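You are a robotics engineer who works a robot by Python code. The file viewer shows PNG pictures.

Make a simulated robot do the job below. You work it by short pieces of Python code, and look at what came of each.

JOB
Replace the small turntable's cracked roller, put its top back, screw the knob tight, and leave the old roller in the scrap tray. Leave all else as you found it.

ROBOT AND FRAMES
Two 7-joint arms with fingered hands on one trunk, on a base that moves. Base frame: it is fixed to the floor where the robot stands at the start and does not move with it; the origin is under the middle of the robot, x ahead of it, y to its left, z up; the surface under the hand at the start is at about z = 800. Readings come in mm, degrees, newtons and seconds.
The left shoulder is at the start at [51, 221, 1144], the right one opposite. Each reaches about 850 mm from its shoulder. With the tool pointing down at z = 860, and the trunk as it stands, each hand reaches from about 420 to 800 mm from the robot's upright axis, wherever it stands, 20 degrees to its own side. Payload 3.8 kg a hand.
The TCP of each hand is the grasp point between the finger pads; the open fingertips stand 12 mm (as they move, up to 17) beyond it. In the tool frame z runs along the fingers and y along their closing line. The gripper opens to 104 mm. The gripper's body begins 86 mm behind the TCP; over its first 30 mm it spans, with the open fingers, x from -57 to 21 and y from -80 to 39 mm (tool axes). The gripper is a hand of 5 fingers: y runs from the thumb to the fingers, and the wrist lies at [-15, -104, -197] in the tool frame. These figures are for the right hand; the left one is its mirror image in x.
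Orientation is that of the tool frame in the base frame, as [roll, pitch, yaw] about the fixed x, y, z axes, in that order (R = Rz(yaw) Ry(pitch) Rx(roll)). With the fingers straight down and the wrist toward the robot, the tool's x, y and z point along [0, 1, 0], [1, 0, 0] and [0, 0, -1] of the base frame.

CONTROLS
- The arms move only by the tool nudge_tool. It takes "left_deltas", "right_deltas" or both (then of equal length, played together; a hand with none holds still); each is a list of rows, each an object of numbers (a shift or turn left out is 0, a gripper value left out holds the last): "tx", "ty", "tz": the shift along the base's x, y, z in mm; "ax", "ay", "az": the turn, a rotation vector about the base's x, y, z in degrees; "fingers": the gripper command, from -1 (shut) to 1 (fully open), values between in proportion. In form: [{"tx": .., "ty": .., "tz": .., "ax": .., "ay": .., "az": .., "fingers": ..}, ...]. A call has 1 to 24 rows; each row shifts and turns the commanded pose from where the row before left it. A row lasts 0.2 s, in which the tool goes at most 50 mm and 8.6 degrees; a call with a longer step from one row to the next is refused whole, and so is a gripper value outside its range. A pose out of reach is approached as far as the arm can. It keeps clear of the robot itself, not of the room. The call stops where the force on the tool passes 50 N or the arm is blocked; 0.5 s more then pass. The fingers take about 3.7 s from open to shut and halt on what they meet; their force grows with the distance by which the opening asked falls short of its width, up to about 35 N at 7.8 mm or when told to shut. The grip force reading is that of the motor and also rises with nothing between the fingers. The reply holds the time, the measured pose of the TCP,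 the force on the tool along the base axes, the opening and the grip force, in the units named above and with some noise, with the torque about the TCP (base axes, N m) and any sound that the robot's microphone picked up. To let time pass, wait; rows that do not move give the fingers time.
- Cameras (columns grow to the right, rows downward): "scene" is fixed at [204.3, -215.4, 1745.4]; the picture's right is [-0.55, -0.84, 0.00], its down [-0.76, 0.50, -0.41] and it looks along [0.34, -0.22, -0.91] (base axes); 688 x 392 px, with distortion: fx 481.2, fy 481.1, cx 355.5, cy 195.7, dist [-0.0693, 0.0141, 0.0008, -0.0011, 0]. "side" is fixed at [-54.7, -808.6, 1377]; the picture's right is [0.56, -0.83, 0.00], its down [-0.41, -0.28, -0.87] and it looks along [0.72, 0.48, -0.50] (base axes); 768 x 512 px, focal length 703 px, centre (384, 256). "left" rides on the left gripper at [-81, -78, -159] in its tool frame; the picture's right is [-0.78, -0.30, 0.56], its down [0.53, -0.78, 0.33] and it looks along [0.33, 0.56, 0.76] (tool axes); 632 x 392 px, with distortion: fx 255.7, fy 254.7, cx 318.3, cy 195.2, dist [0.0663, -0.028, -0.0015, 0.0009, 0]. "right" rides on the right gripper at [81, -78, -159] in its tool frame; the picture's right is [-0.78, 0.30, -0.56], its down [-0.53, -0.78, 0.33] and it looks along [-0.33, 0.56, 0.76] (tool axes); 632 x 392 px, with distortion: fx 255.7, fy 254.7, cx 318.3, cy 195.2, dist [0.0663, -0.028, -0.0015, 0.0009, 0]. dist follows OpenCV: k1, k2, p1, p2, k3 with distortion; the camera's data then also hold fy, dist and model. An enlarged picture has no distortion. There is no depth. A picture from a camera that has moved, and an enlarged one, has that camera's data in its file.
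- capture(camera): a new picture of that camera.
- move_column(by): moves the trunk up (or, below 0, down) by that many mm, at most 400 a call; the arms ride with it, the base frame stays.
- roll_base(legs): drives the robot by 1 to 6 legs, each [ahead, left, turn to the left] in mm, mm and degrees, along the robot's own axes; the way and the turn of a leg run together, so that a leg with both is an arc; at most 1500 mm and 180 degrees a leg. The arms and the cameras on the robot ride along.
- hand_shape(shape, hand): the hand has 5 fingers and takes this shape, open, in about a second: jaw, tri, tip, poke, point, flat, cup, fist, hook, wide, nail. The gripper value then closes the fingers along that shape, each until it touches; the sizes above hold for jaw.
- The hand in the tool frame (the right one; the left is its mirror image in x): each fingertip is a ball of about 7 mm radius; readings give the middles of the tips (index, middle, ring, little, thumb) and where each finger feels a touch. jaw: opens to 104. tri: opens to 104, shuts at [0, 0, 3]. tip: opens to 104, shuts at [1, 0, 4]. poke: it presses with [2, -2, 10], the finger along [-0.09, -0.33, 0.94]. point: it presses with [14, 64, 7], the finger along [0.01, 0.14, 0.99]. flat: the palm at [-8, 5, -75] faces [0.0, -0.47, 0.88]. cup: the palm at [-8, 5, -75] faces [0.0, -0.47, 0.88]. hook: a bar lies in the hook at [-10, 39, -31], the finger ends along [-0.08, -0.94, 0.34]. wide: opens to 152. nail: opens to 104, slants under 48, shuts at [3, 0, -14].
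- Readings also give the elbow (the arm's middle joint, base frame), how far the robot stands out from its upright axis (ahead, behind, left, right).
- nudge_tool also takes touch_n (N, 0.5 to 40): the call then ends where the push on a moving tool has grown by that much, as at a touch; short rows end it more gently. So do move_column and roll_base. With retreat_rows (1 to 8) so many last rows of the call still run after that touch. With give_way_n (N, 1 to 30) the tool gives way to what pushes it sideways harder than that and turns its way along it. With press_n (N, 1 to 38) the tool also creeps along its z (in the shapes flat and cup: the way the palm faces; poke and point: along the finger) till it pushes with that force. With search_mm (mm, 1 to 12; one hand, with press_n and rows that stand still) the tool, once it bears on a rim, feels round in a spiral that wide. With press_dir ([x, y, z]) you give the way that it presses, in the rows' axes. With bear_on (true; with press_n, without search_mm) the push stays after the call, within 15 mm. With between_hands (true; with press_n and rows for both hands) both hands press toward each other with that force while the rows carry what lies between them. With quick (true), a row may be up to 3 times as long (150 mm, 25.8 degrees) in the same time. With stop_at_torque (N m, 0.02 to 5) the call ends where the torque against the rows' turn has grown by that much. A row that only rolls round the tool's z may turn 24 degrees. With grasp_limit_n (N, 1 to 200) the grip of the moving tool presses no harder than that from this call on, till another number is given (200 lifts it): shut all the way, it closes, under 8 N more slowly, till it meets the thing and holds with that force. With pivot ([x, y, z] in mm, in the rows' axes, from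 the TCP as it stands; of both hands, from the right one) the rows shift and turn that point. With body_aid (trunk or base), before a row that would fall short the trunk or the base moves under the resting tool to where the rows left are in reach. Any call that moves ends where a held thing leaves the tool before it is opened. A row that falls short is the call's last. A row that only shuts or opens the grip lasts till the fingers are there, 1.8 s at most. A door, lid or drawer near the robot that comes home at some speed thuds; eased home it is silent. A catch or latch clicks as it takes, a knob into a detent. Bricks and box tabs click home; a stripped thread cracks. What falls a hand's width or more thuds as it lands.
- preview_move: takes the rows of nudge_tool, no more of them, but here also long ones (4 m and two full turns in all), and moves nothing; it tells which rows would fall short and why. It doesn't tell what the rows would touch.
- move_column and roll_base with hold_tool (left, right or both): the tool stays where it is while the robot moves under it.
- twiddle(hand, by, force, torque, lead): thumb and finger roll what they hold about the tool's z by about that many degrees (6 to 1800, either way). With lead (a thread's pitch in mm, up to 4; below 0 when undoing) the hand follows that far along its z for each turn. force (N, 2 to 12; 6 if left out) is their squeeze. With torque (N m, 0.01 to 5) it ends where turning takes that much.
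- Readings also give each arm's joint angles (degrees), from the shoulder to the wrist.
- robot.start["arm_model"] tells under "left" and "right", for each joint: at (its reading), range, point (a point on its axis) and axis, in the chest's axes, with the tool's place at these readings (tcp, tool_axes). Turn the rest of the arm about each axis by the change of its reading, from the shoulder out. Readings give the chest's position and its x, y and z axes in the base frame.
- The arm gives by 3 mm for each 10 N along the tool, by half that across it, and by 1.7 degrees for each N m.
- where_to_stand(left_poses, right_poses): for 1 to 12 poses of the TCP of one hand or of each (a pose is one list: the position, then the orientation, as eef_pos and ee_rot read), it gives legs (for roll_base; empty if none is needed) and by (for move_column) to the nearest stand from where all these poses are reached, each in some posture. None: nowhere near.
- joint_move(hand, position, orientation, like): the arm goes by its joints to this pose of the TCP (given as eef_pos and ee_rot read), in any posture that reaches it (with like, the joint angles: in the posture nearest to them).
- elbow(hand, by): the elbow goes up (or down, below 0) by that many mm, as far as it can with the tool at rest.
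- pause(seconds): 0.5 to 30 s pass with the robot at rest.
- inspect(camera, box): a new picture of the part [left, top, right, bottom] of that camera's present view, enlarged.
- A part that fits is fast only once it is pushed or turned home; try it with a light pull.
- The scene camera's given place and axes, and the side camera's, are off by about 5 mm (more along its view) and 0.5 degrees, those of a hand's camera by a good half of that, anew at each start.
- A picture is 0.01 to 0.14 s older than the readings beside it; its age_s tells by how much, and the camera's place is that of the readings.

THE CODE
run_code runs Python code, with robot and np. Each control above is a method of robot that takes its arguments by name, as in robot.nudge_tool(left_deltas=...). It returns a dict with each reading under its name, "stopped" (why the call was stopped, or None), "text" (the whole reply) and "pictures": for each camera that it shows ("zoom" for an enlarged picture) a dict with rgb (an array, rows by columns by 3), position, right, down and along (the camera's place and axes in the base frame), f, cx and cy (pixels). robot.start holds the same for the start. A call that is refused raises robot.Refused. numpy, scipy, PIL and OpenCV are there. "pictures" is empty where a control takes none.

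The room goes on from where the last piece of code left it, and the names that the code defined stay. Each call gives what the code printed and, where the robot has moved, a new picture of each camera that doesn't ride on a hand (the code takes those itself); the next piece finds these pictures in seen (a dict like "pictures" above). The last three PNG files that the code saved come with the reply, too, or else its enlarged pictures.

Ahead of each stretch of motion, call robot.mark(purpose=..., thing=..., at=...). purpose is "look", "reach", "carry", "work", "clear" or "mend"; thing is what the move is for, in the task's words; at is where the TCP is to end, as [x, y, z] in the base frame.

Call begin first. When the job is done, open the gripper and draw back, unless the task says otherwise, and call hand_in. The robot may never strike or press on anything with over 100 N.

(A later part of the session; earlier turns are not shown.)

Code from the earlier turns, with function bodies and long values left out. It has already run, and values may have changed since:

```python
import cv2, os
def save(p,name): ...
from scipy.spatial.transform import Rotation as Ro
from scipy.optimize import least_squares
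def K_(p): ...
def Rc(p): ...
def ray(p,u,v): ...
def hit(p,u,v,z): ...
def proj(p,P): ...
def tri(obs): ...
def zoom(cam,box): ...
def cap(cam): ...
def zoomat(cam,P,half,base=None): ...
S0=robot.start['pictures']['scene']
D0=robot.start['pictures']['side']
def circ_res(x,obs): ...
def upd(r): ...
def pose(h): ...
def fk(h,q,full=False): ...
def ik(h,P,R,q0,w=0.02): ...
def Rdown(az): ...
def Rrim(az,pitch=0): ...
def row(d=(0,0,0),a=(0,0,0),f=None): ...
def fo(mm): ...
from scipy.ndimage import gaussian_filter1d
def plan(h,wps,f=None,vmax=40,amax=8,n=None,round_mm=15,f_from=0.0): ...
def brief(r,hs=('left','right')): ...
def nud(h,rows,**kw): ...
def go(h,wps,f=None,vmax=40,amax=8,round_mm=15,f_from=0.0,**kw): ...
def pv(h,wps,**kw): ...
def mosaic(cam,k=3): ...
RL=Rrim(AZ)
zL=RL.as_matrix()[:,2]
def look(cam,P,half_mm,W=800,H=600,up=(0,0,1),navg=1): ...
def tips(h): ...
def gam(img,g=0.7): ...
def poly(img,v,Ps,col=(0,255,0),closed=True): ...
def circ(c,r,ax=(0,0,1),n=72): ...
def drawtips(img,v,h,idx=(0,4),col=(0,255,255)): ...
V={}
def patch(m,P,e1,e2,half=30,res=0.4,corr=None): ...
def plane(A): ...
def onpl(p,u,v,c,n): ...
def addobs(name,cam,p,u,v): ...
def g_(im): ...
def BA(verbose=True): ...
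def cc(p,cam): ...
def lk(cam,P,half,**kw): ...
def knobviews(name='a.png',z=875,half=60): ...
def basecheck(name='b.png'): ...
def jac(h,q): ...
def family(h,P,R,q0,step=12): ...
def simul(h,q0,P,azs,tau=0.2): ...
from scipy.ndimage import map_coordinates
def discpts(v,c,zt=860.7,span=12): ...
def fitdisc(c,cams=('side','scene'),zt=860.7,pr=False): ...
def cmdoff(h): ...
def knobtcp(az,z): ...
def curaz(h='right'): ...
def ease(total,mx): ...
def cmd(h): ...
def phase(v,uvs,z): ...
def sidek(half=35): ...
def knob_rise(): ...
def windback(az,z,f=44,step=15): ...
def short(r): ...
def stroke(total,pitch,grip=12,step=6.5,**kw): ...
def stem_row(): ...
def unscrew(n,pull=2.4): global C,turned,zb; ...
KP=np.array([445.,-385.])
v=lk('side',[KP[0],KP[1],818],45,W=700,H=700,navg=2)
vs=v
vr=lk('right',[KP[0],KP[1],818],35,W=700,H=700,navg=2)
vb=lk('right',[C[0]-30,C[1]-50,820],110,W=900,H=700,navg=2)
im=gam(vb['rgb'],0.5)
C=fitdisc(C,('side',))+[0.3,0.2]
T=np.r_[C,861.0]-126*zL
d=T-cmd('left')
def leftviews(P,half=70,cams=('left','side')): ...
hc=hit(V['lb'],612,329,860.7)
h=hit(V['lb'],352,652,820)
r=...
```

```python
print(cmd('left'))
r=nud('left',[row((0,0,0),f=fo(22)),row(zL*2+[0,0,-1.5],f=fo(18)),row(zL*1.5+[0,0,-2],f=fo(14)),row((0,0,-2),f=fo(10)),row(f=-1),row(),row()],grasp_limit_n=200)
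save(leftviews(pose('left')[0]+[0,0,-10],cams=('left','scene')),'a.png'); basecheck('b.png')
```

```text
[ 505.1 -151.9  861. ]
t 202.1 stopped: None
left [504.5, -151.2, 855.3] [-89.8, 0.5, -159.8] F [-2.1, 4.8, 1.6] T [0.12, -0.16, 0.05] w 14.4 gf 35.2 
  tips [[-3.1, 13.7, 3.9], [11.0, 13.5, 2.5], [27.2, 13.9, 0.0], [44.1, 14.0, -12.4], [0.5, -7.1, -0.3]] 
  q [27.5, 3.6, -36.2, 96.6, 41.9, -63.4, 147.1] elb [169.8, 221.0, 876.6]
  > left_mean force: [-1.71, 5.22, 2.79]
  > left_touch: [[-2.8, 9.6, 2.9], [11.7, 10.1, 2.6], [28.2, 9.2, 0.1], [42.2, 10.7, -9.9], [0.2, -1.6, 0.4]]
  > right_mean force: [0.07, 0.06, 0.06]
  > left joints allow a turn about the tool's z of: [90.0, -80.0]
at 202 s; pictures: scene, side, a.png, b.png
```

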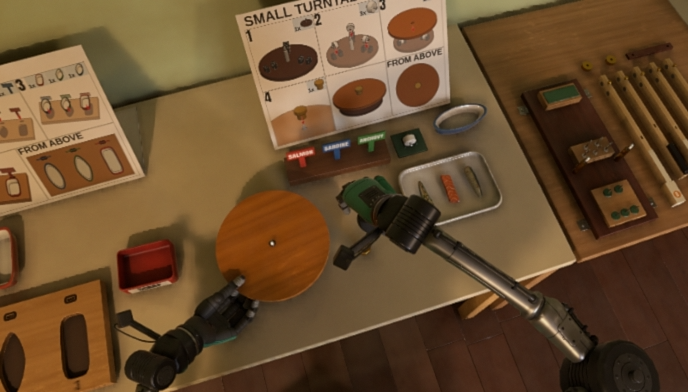

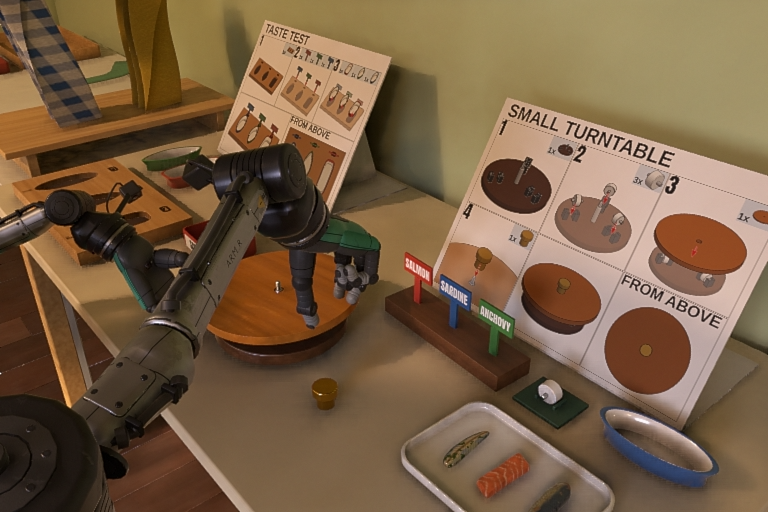

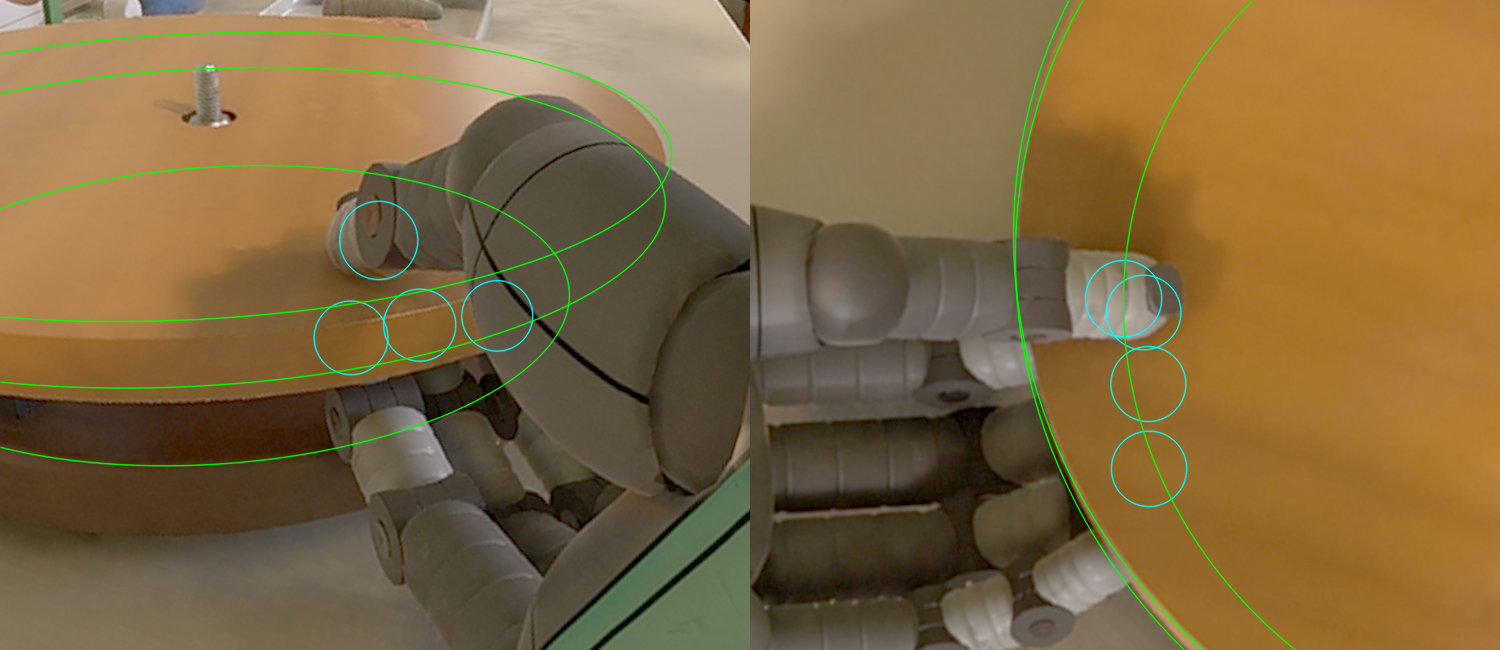

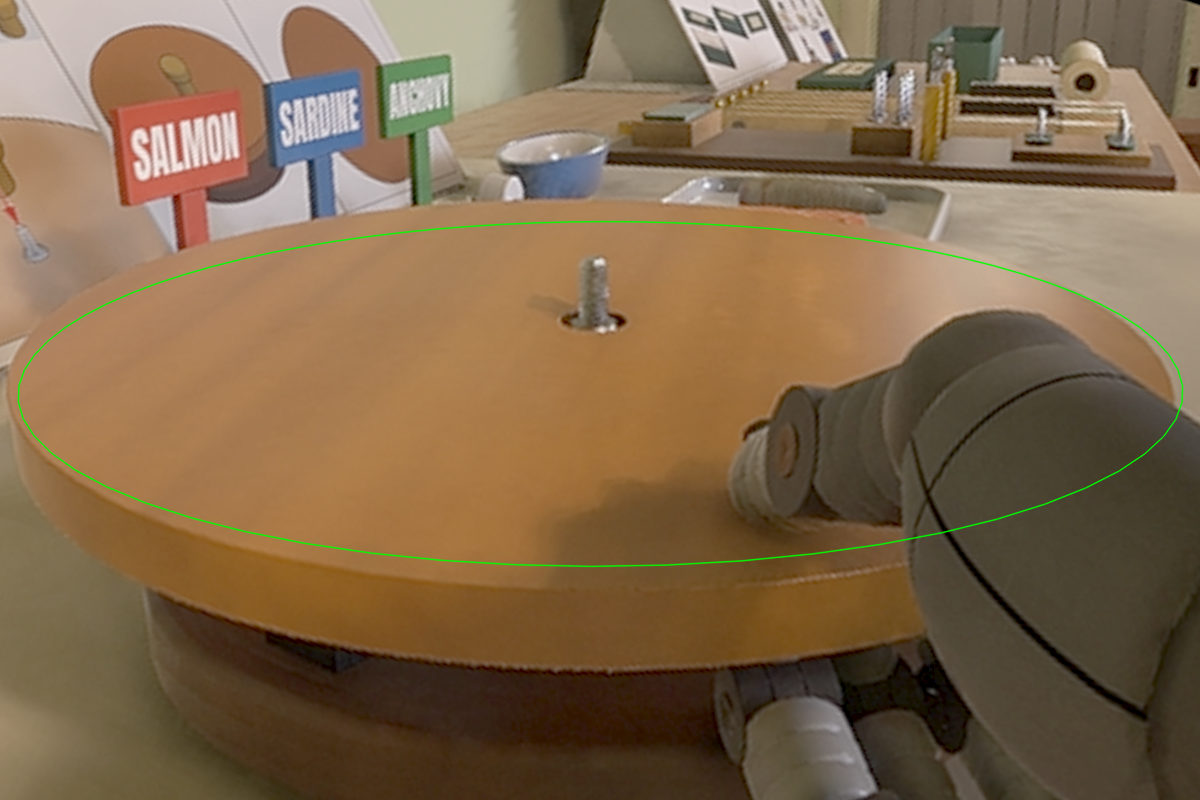

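```python
def dframe(x):
    R=Ro.from_rotvec(np.radians([x[3],x[4],0])).as_matrix(); return np.array(x[:3]),R
def dpts(v,x,span):
    c,R=dframe(x); im=cv2.GaussianBlur(v['rgb'].astype(np.float32),(0,0),1.0); o=(im[...,0]-im[...,2])/(im.sum(2)+15); Rr=im[...,0]
    out=[]; rr=np.arange(110-span,110+span,0.25)
    for th in np.radians(np.arange(0,360,3)):
        e=R@[np.cos(th),np.sin(th),0]; dz=-12 if (v['position']-(c+110*e))@e>0 else 0
        uv=proj(v,c+dz*R[:,2]+np.outer(rr,e)); H,W=o.shape
        if uv.min()<2 or uv[:,0].max()>W-3 or uv[:,1].max()>H-3: continue
        pr_=map_coordinates(o,[uv[:,1],uv[:,0]],order=1); g=-np.gradient(gaussian_filter1d(pr_,2)); k=g.argmax()
        if 8<k<len(rr)-9 and pr_[k-8]-pr_[k+8]>0.12 and pr_[:k-5].min()>0.38: out.append((*ray(v,*uv[k]),dz))
    return out
def fitdisc5(x,cams=('side','scene'),name='c.png',spans=(14,7,4)):
    x=np.array(x,float); vs=[lk(k,x[:3],145,W=750,H=650) for k in cams]
    for span in spans:
        Ps=[dpts(v,x,span) for v in vs]; Q=sum(Ps,[]); O=np.array([q[0] for q in Q]); D=np.array([q[1] for q in Q]); dz=np.array([q[2] for q in Q])
        def res(x):
            c,R=dframe(x); n=R[:,2]; cc_=c+np.outer(dz,n); t=((cc_-O)@n)/(D@n); return np.linalg.norm(O+D*t[:,None]-cc_,axis=1)-109.5
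        g=least_squares(res,x,loss='cauchy',f_scale=0.6); x=g.x
    ims=[]
    for v in vs:
        c,R=dframe(x); im=gam(v['rgb'],0.6); poly(im,v,circ(c,110,R[:,2])); poly(im,v,circ(c-12*R[:,2],110,R[:,2])); poly(im,v,circ(c,7,R[:,2])); ims.append(im)
    if name: save(np.hstack(ims),name)
    n=dframe(x)[1][:,2]; print('disc',x,[len(p) for p in Ps],round(np.median(abs(g.fun)),2),'far side up by',round(-np.degrees(n@zL),1),'deg; +x(tool) side up by',round(-np.degrees(n@xL),1)); return x
xL=RL.as_matrix()[:,0]
XD=fitdisc5([C[0],C[1],861,0,0])
GRASP_L=cmd('left'); print(GRASP_L)
robot.mark(purpose='carry',thing="turntable's top",at=[520,230,960])
r=nud('left',[row(-zL*1.0+[0,0,1.5]),row(-zL*0.7+[0,0,2]),row((0,0,2)),row((0,0,2)),row((0,0,1.5)),row(),row()])
XD=fitdisc5(XD+[0,0,3,0,0]); basecheck('b.png')
```

```text
disc [ 536.9 -236.8  863.7   -2.2    0.8] [20, 111] 0.25 far side up by 1.8 deg; +x(tool) side up by 1.5
[ 505.5 -155.3  855.1]
t 203.9 stopped: None
left [504.9, -151.8, 863.2] [-90.1, 0.0, -159.9] F [-1.3, 3.5, -2.3] T [0.12, 0.04, 0.0] w 14.2 gf 34.9 
  tips [[-4.9, 14.8, 3.2], [10.6, 14.1, 1.8], [28.2, 13.0, -1.3], [43.2, 13.6, -12.0], [-1.5, -7.2, 0.1]] 
  q [28.1, 3.4, -35.9, 97.4, 41.8, -65.2, 148.3] elb [171.7, 219.7, 874.4]
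  > left_mean force: [-0.77, 3.09, -2.22]
  > left_touch: [[-5.1, 10.2, 3.3], [11.3, 8.7, 3.3], [26.8, 7.7, 0.0], -, [-0.7, -2.6, -0.1]]
  > right_mean force: [-0.03, 0.11, 0.01]
  > left joints allow a turn about the tool's z of: [90.0, -70.0]
disc [ 537.4 -237.6  864.9    0.9    5.7] [20, 104] 0.29 far side up by -2.8 deg; +x(tool) side up by 5.1
at 204 s; pictures: scene, side, c.png, b.png
```

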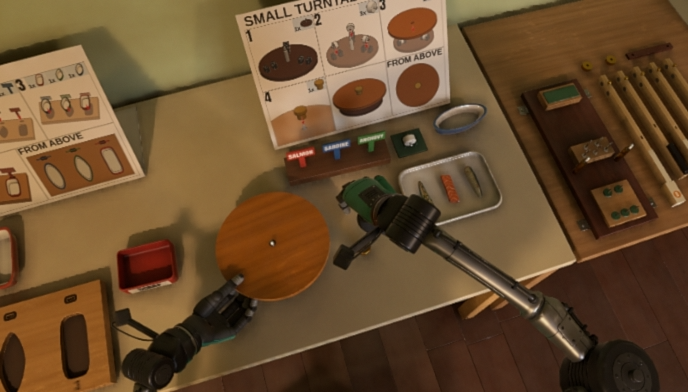

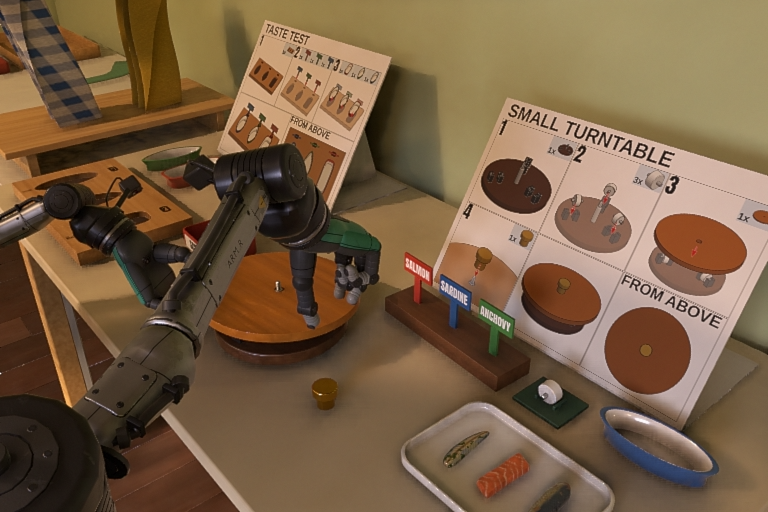

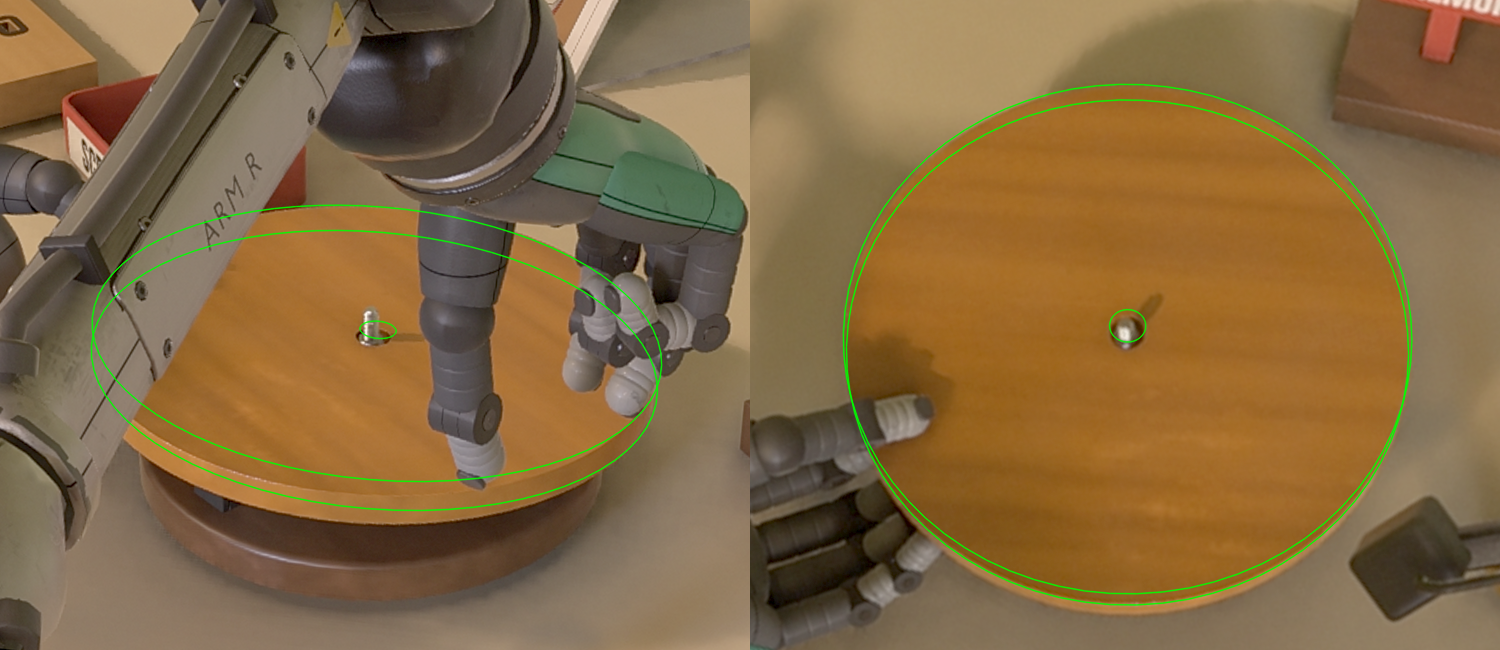

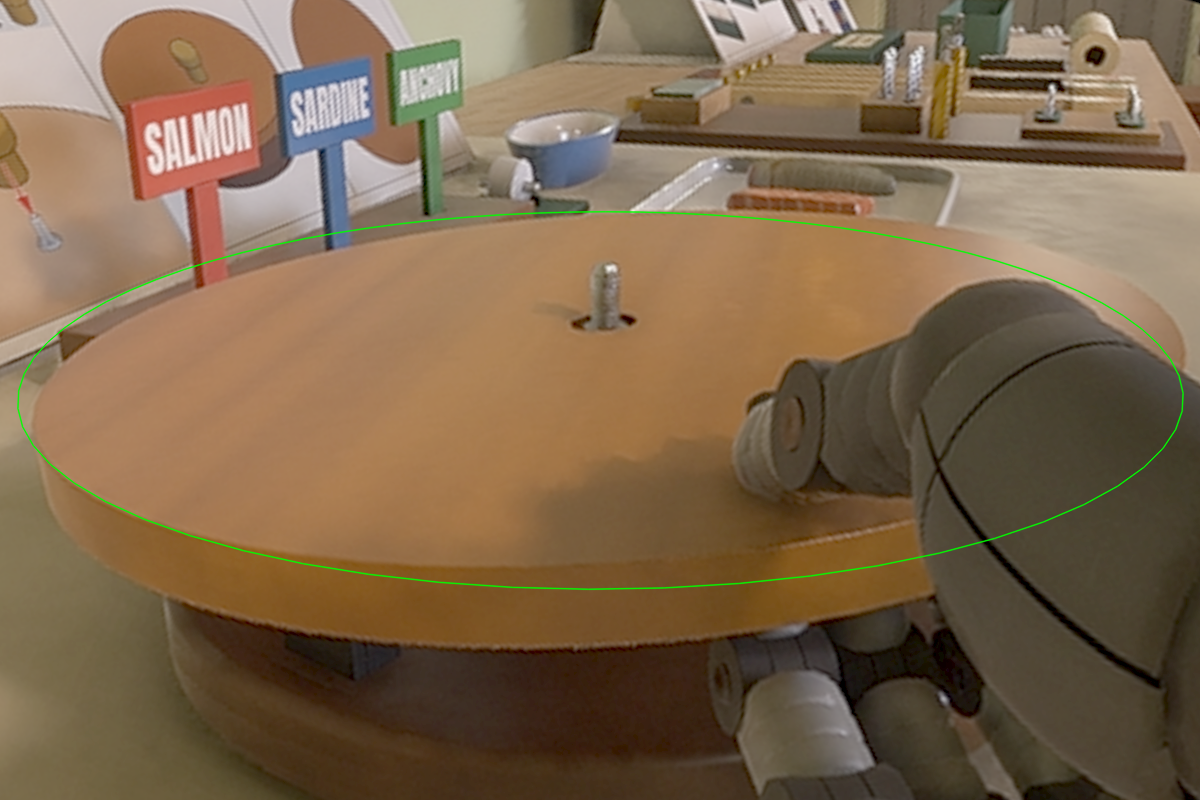

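```python
def dpts(v,x,span):
    c,R=dframe(x); im=cv2.GaussianBlur(v['rgb'].astype(np.float32),(0,0),1.0); o=(im[...,0]-im[...,1])/(im[...,0]+im[...,1]+10)
    uv=proj(v,circ(c,80,R[:,2])); ref=np.percentile(map_coordinates(o,[uv[:,1],uv[:,0]],order=1),70)
    out=[]; rr=np.arange(110-span,110+span,0.25)
    for th in np.radians(np.arange(0,360,3)):
        e=R@[np.cos(th),np.sin(th),0]; dz=-12 if (v['position']-(c+110*e))@e>0 else 0
        uv=proj(v,c+dz*R[:,2]+np.outer(rr,e)); H,W=o.shape
        if uv.min()<2 or uv[:,0].max()>W-3 or uv[:,1].max()>H-3: continue
        pr_=gaussian_filter1d(map_coordinates(o,[uv[:,1],uv[:,0]],order=1),1); rd=gaussian_filter1d(map_coordinates(im[...,0],[uv[:,1],uv[:,0]],order=1),1)
        a,b=pr_[:4].mean(),pr_[-4:].mean()
        if abs(a-ref)>0.09: continue
        if dz<0 and rd[-4:].mean()<0.65*rd[:4].mean(): k=(-np.gradient(rd)).argmax()
        elif a-b>0.08: k=np.where(pr_>b+0.4*(a-b))[0].max()
        else: continue
        if 3<k<len(rr)-4: out.append((*ray(v,*uv[k]),dz))
    return out
XD=fitdisc5([534.5,-236.5,863.5,0.5,3.5],name=None)
r=nud('left',[row(-zL*0.35+[0,0,0.8],xL*1.0+zL*0.8)]*5+[row(),row()])
XD=fitdisc5([XD[0],XD[1],XD[2]+6,0,0]); basecheck('b.png')
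```

```text
disc [ 535.6 -237.6  862.6    0.6    2.8] [60, 117] 0.29 far side up by -1.6 deg; +x(tool) side up by 2.4
t 205.4 stopped: None
left [505.6, -152.1, 866.0] [-85.2, 4.2, -160.1] F [0.2, 0.9, -1.4] T [0.16, 0.09, -0.06] w 13.4 gf 34.7 
  tips [[-7.6, 13.2, 3.7], [10.6, 14.1, 1.8], [28.2, 13.0, -1.3], [42.8, 11.5, -11.4], [-1.2, -8.0, 1.2]] 
  q [25.4, 4.5, -35.7, 98.2, 43.1, -58.4, 142.6] elb [162.0, 226.7, 875.4]
  > left_mean force: [-0.93, 0.57, -2.82]
  > left_touch: [[-8.0, 8.5, 4.0], [11.3, 8.3, 3.5], [27.5, 7.4, 0.7], -, [-2.5, -2.7, -0.1]]
  > right_mean force: [0.23, 0.4, 0.03]
  > left joints allow a turn about the tool's z of: [80.0, -90.0]
disc [ 535.5 -238.6  864.     4.4   -2.7] [55, 117] 0.23 far side up by -3.2 deg; +x(tool) side up by -4.0
at 205 s; pictures: scene, side, c.png, b.png
```

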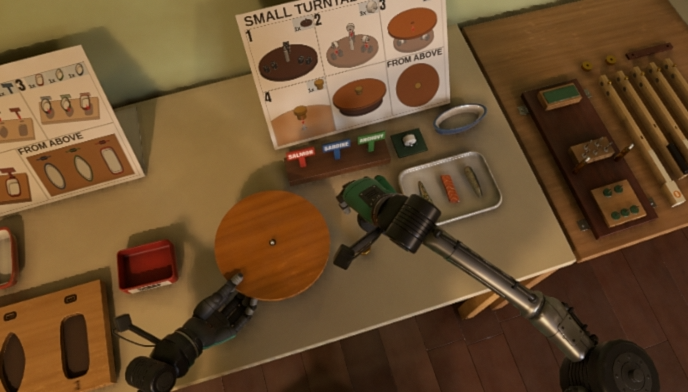

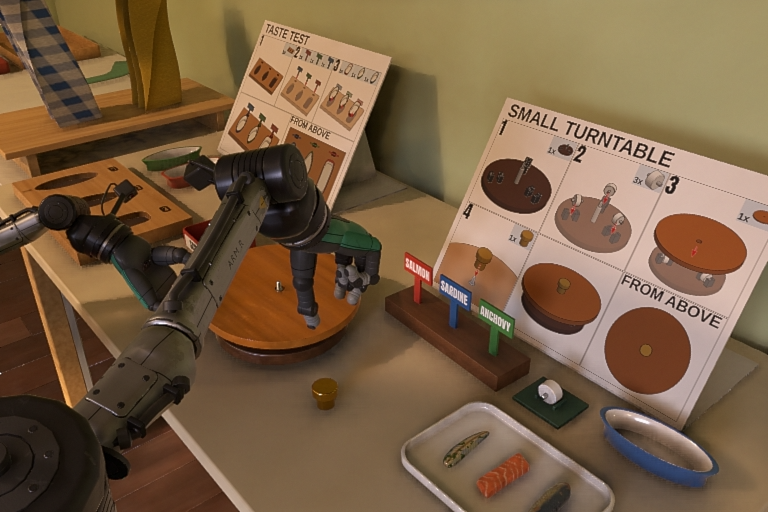

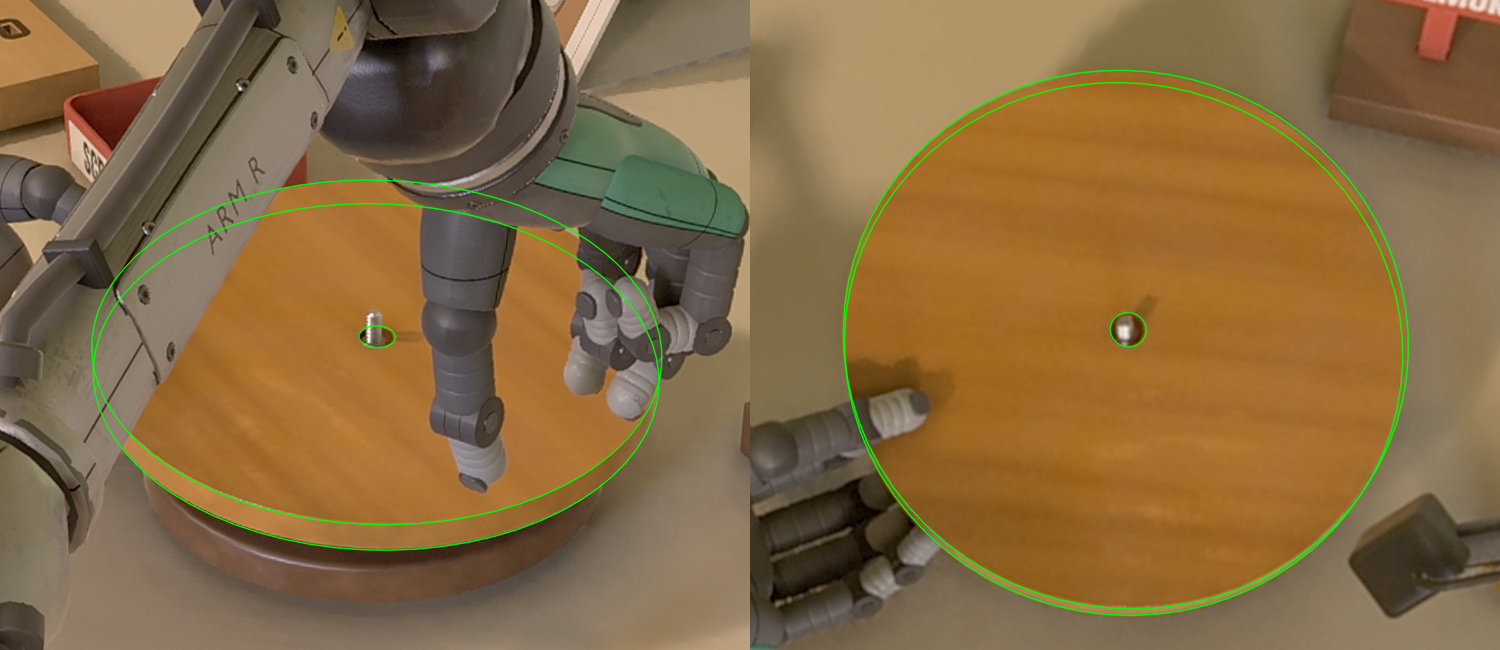

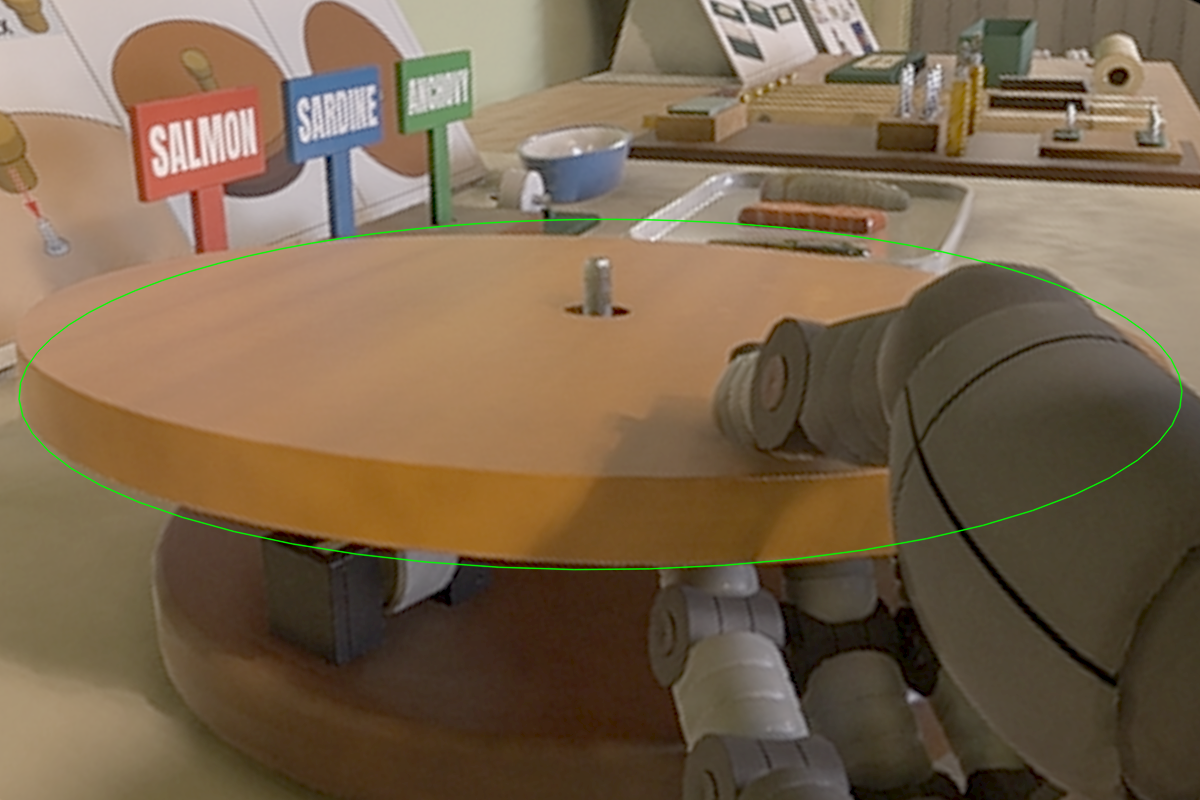

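```python
r=nud('left',[row(-zL*0.2+[0,0,0.7],xL*1.2-zL*0.6)]*6+[row(),row()],touch_n=8)
XD=fitdisc5([XD[0],XD[1],XD[2]+3,3,0]); basecheck('b.png')
```

```text
t 207.2 stopped: None
left [504.9, -152.8, 871.8] [-78.3, 0.3, -159.6] F [-1.7, 0.1, -2.8] T [0.23, 0.09, -0.06] w 13.4 gf 35.3 
  tips [[-7.5, 12.2, 3.2], [9.6, 12.3, 2.2], [28.7, 13.2, -0.1], [41.8, 13.0, -11.3], [-0.9, -8.8, -0.1]] 
  q [27.2, 9.9, -39.7, 97.1, 54.1, -48.5, 143.0] elb [168.0, 254.3, 878.3]
  > left_mean force: [-1.0, 0.65, -3.06]
  > left_touch: [[-8.2, 9.8, 3.8], [11.2, 9.5, 3.9], [28.2, 9.1, 2.6], -, [-1.1, -4.2, 0.1]]
  > right_mean force: [-0.31, -0.04, -0.1]
  > left joints allow a turn about the tool's z of: [80.0, -120.0]
disc [ 536.  -238.3  871.7    2.3   -0.4] [48, 117] 0.25 far side up by -2.0 deg; +x(tool) side up by -1.2
at 207 s; pictures: scene, side, c.png, b.png
```

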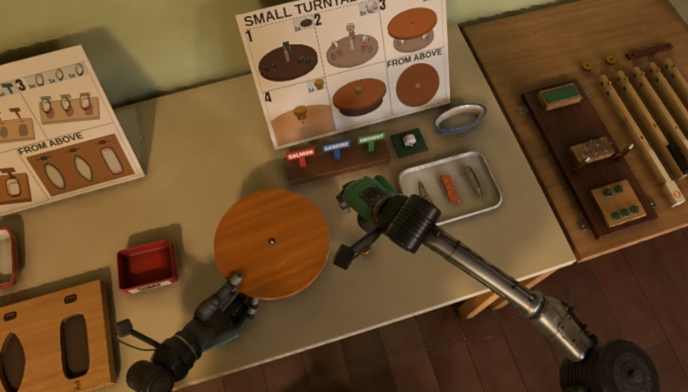

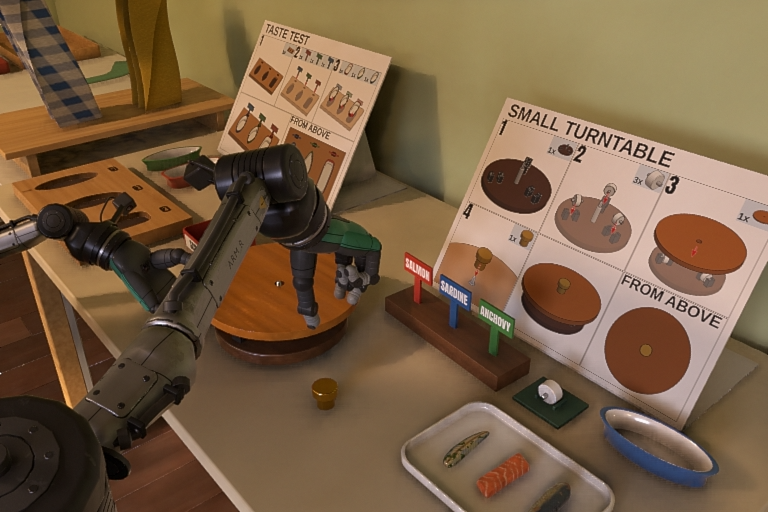

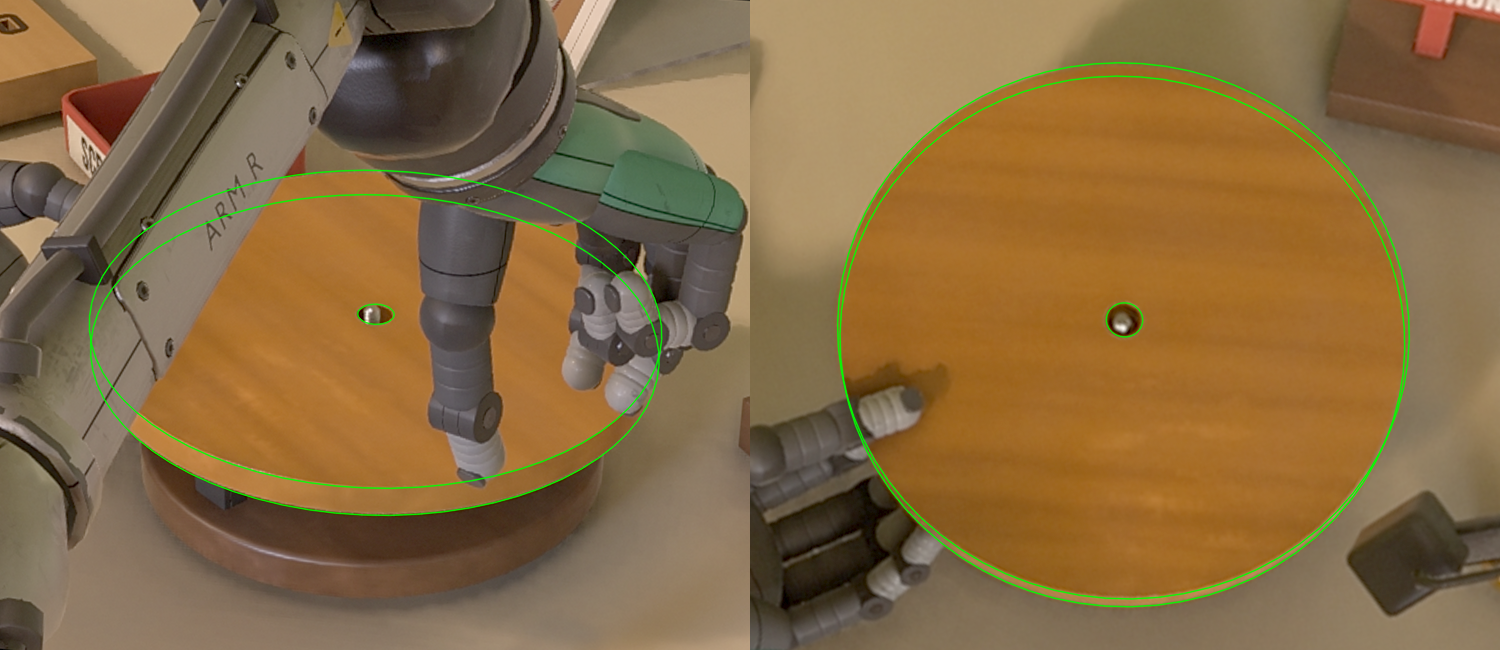

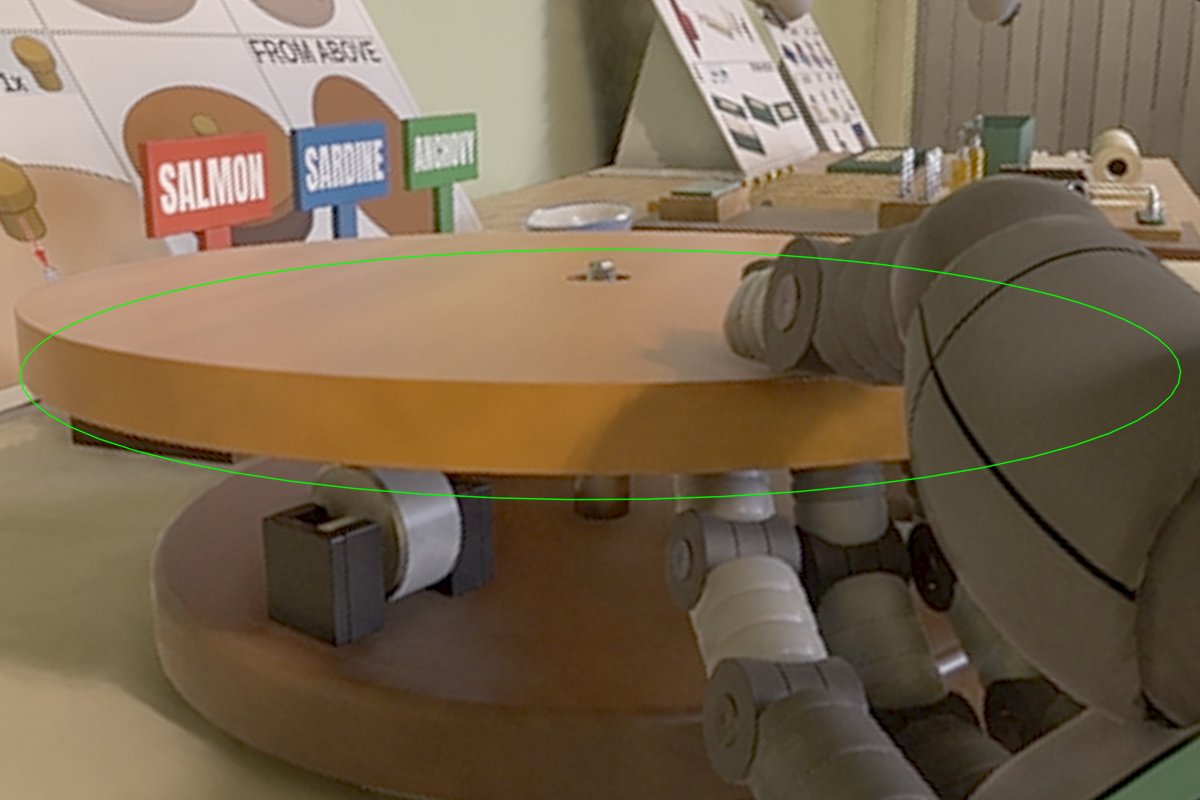

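```python
HOLD_L=cmd('left'); print(HOLD_L)
Rh=Ro.from_rotvec(np.radians(2)*xL)*pose('left')[1]
Rp=Ro.from_euler('z',12,degrees=True)*Rh
PARK=np.array([470,170,918.])
pv('left',[(HOLD_L+[0,0,42],Rh),(PARK,Rp)],vmax=24)
r=nud('left',[row((0,0,z),xL*2/7) for z in(3,5,5,5,5,5,5)],touch_n=3)
if not r['stopped']:
    go('left',[(cmd('left')+[-3,25,9],None),(PARK,Rp)],vmax=22)
pl=cap('left'); save(pl['rgb'],'a.png'); PL_hold=zoom('left',[230,100,560,304])
v1=lk('side',[C[0],C[1],830],105,W=1200,H=800,navg=3); save(gam(v1['rgb'],0.6),'b.png')
v2=lk('scene',[C[0],C[1],830],105,W=1000,H=900,navg=3); save(gam(v2['rgb'],0.6),'c.png')
```

```text
[ 504.6 -150.9  872.3]
17 every row is in reach
left fingertips at the last pose, as now bent (base frame): [[480.0, 171.0, 908.0], [464.0, 162.0, 907.0], [448.0, 154.0, 906.0], [430.0, 157.0, 903.0], [470.0, 174.0, 928.0]]
t 209.2 stopped: None
left [503.4, -151.7, 903.1] [-75.6, 0.4, -159.5] F [-0.1, 0.0, -3.0] T [0.25, 0.09, 0.01] w 13.9 gf 34.9 
  tips [[-4.0, 13.4, 2.5], [10.7, 12.6, 0.9], [27.5, 11.8, 1.4], [41.8, 13.0, -11.3], [-0.7, -8.9, 0.5]] 
  q [27.4, 9.8, -38.2, 100.3, 54.7, -49.4, 144.1] elb [169.6, 253.8, 875.4]
  > left_touch: [[-4.2, 9.3, 3.5], [9.3, 9.0, 3.9], [26.5, 7.2, 1.4], -, [0.7, -4.0, 0.6]]
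  > left joints allow a turn about the tool's z of: [80.0, -120.0]
t 213.0 stopped: None
left [470.9, 172.4, 921.5] [-76.5, 0.1, -147.9] F [0.0, 0.1, -2.6] T [0.26, 0.15, 0.01] w 13.2 gf 34.8 
  tips [[-6.8, 12.0, 3.1], [9.8, 12.4, 1.9], [27.0, 12.7, 0.7], [41.7, 12.2, -12.3], [-0.8, -8.6, 1.2]] 
  q [-6.6, 43.1, 5.8, 121.0, 92.6, -53.2, 126.9] elb [28.6, 424.5, 933.2]
  > left_touch: [[-7.0, 8.8, 4.8], [9.9, 8.8, 2.7], [26.9, 8.4, 1.8], -, [-0.4, -4.1, 0.6]]
  > left joints allow a turn about the tool's z of: [360.0, -110.0]
at 213 s; pictures: scene, side, a.png, b.png, c.png
```

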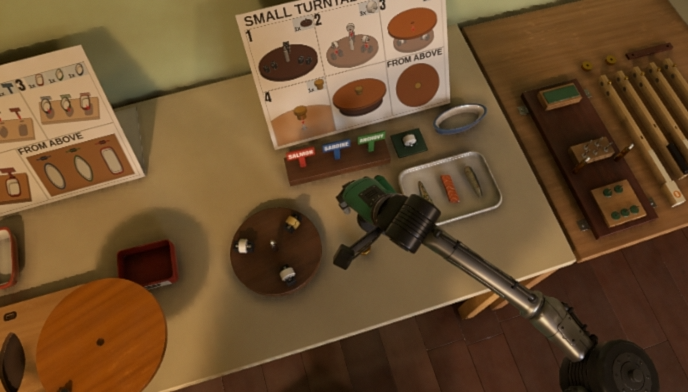

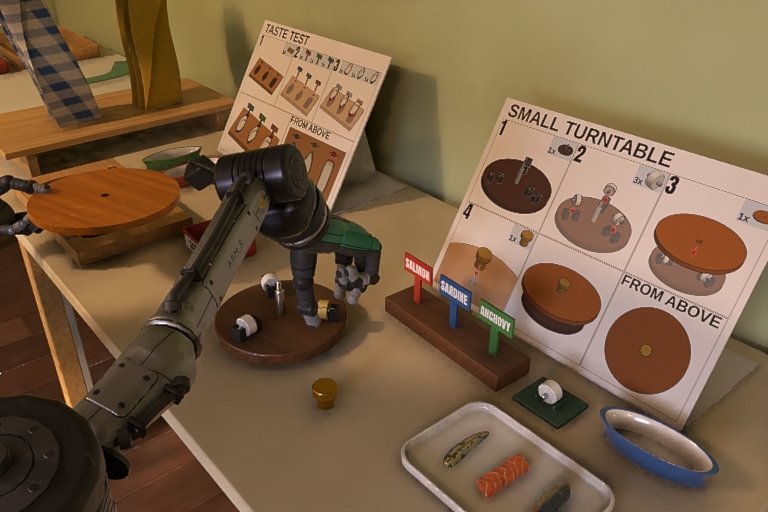

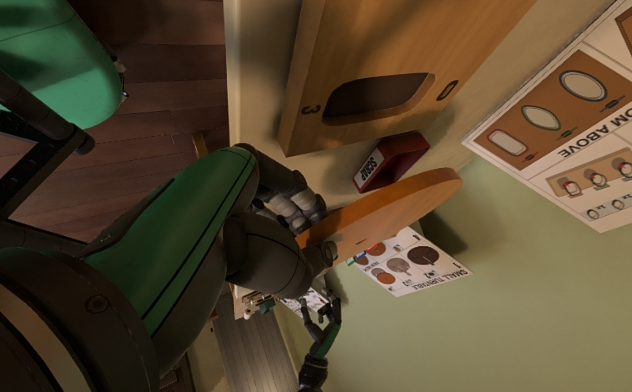

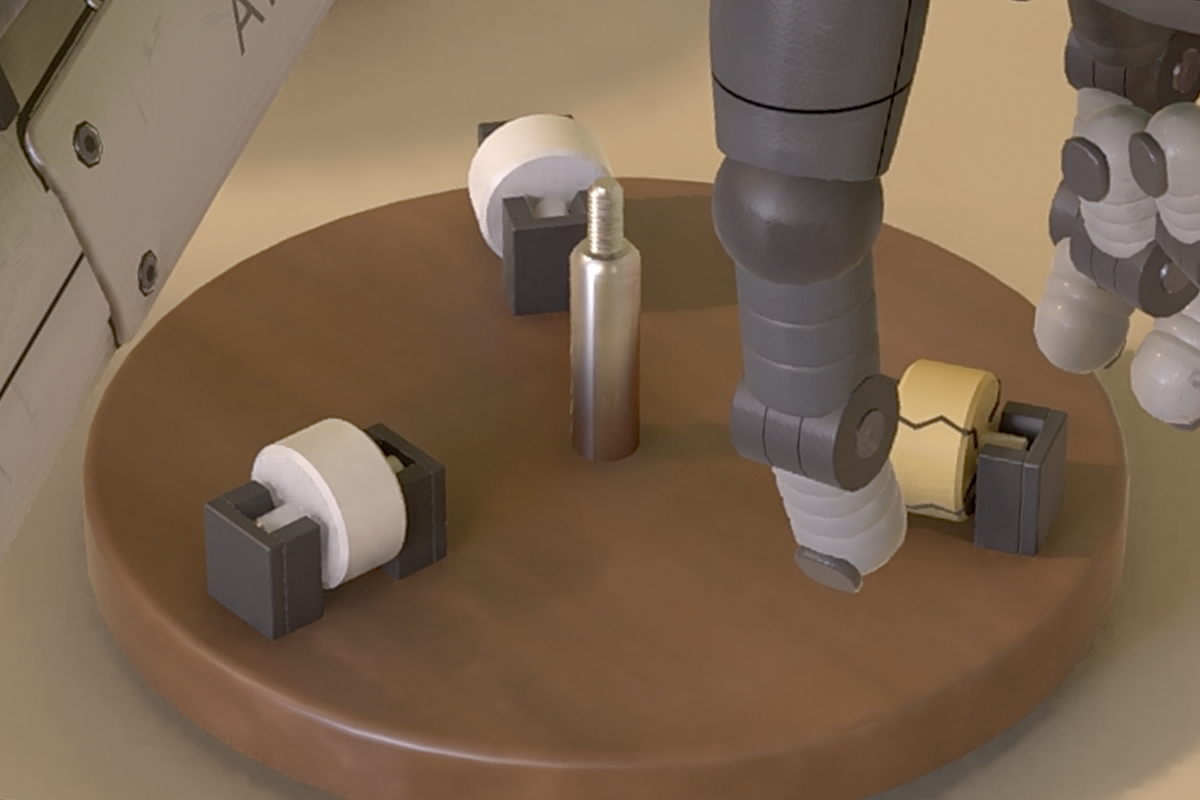

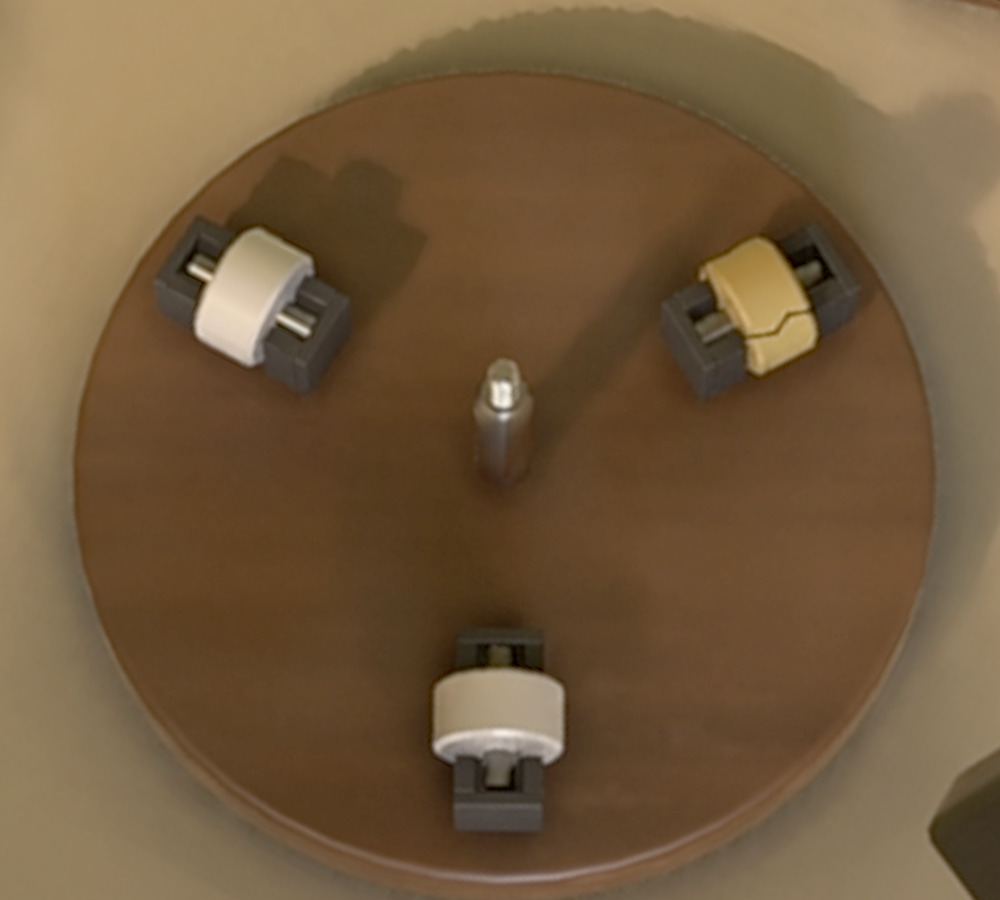

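```python
pts={}
for n,a,b in[('stud',(605,184),(503,371)),('nOL',(205,503),(455,795)),('nOR',(270,547),(542,796)),('nOLb',(209,591),(455,830)),('nORb',(274,638),(542,831)),('nIL',(378,422),(458,629)),('nIR',(445,466),(544,630)),('cF',(1067,412),(818,224)),('cN',(1039,467),(861,291))]:
    pts[n],e=tri([(v1,*a),(v2,*b)]); print(n,pts[n],e)
PC=pts['stud'][:2]
for a,b in(('nOL','nOR'),('nIL','nIR'),('cF','cN')):
    m=(pts[a]+pts[b])[:2]/2-PC; print(np.degrees(np.arctan2(m[1],m[0])),np.linalg.norm(m),np.linalg.norm(pts[a]-pts[b]))
def uv_(az): return np.array([np.cos(np.radians(az)),np.sin(np.radians(az)),0])
def drawroller(im,v,c,ax,col=(0,255,0)):
    for s in(-1,1): poly(im,v,circ(c+s*7*ax,13,ax),col); poly(im,v,circ(c+s*15*ax,2.5,ax),col)
def drawfork(im,v,c,az,col=(255,0,255)):
    a=uv_(az); t=uv_(az+90); c=np.r_[c[:2],839.5]
    for s in(-1,1): poly(im,v,[c+s*p*a+q*t for p,q in[(8.5,-8.8),(19,-8.8),(19,8.8),(8.5,8.8)]],col)
AZR=-64.5; RC=np.r_[PC,835.5]+60*uv_(AZR)
ims=[];W_={}
for c in('scene','side','right'):
    v=lk(c,RC,32,W=600,H=600,navg=3); W_[c]=v; im=gam(v['rgb'],0.55); drawroller(im,v,RC,uv_(AZR)); drawfork(im,v,RC,AZR); ims.append(im)
save(np.hstack(ims),'a.png')
SP=tri([(cc(S0,'scene'),409.5,139.5),(cc(D0,'side'),551,391)]); print(SP); SP=SP[0]
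ims=[];WS={}
for c in('scene','side','right'):
    v=lk(c,SP,32,W=600,H=600,navg=3); WS[c]=v; im=gam(v['rgb'],0.55); drawroller(im,v,SP,uv_(-16)); ims.append(im)
save(np.hstack(ims),'b.png')
```

```text
stud [ 535.3 -237.3  874.4] [0.15, 0.15]
nOL [ 457.1 -220.8  839.7] [0.98, 0.98]
nOR [ 455.4 -238.3  840.1] [0.9, 0.9]
nOLb [ 455.5 -220.9  822. ] [0.1, 0.1]
nORb [ 453.9 -238.7  822.1] [0.1, 0.1]
nIL [ 492.7 -224.5  840.2] [0.15, 0.15]
nIR [ 491.2 -242.1  840.1] [0.02, 0.02]
cF [ 576.2 -307.2  840.2] [0.12, 0.12]
cN [ 560.3 -314.6  840.3] [0.04, 0.04]
174.42156676801335 79.45410227645655 17.634733755941163
174.72602020041205 43.529913972161786 17.672399725324723
-65.91522096572106 80.70109700154491 17.60515484250272
(array([ 594.4, -609.5,  818.5]), [0.01, 0.01])
at 213 s; pictures: a.png, b.png
```

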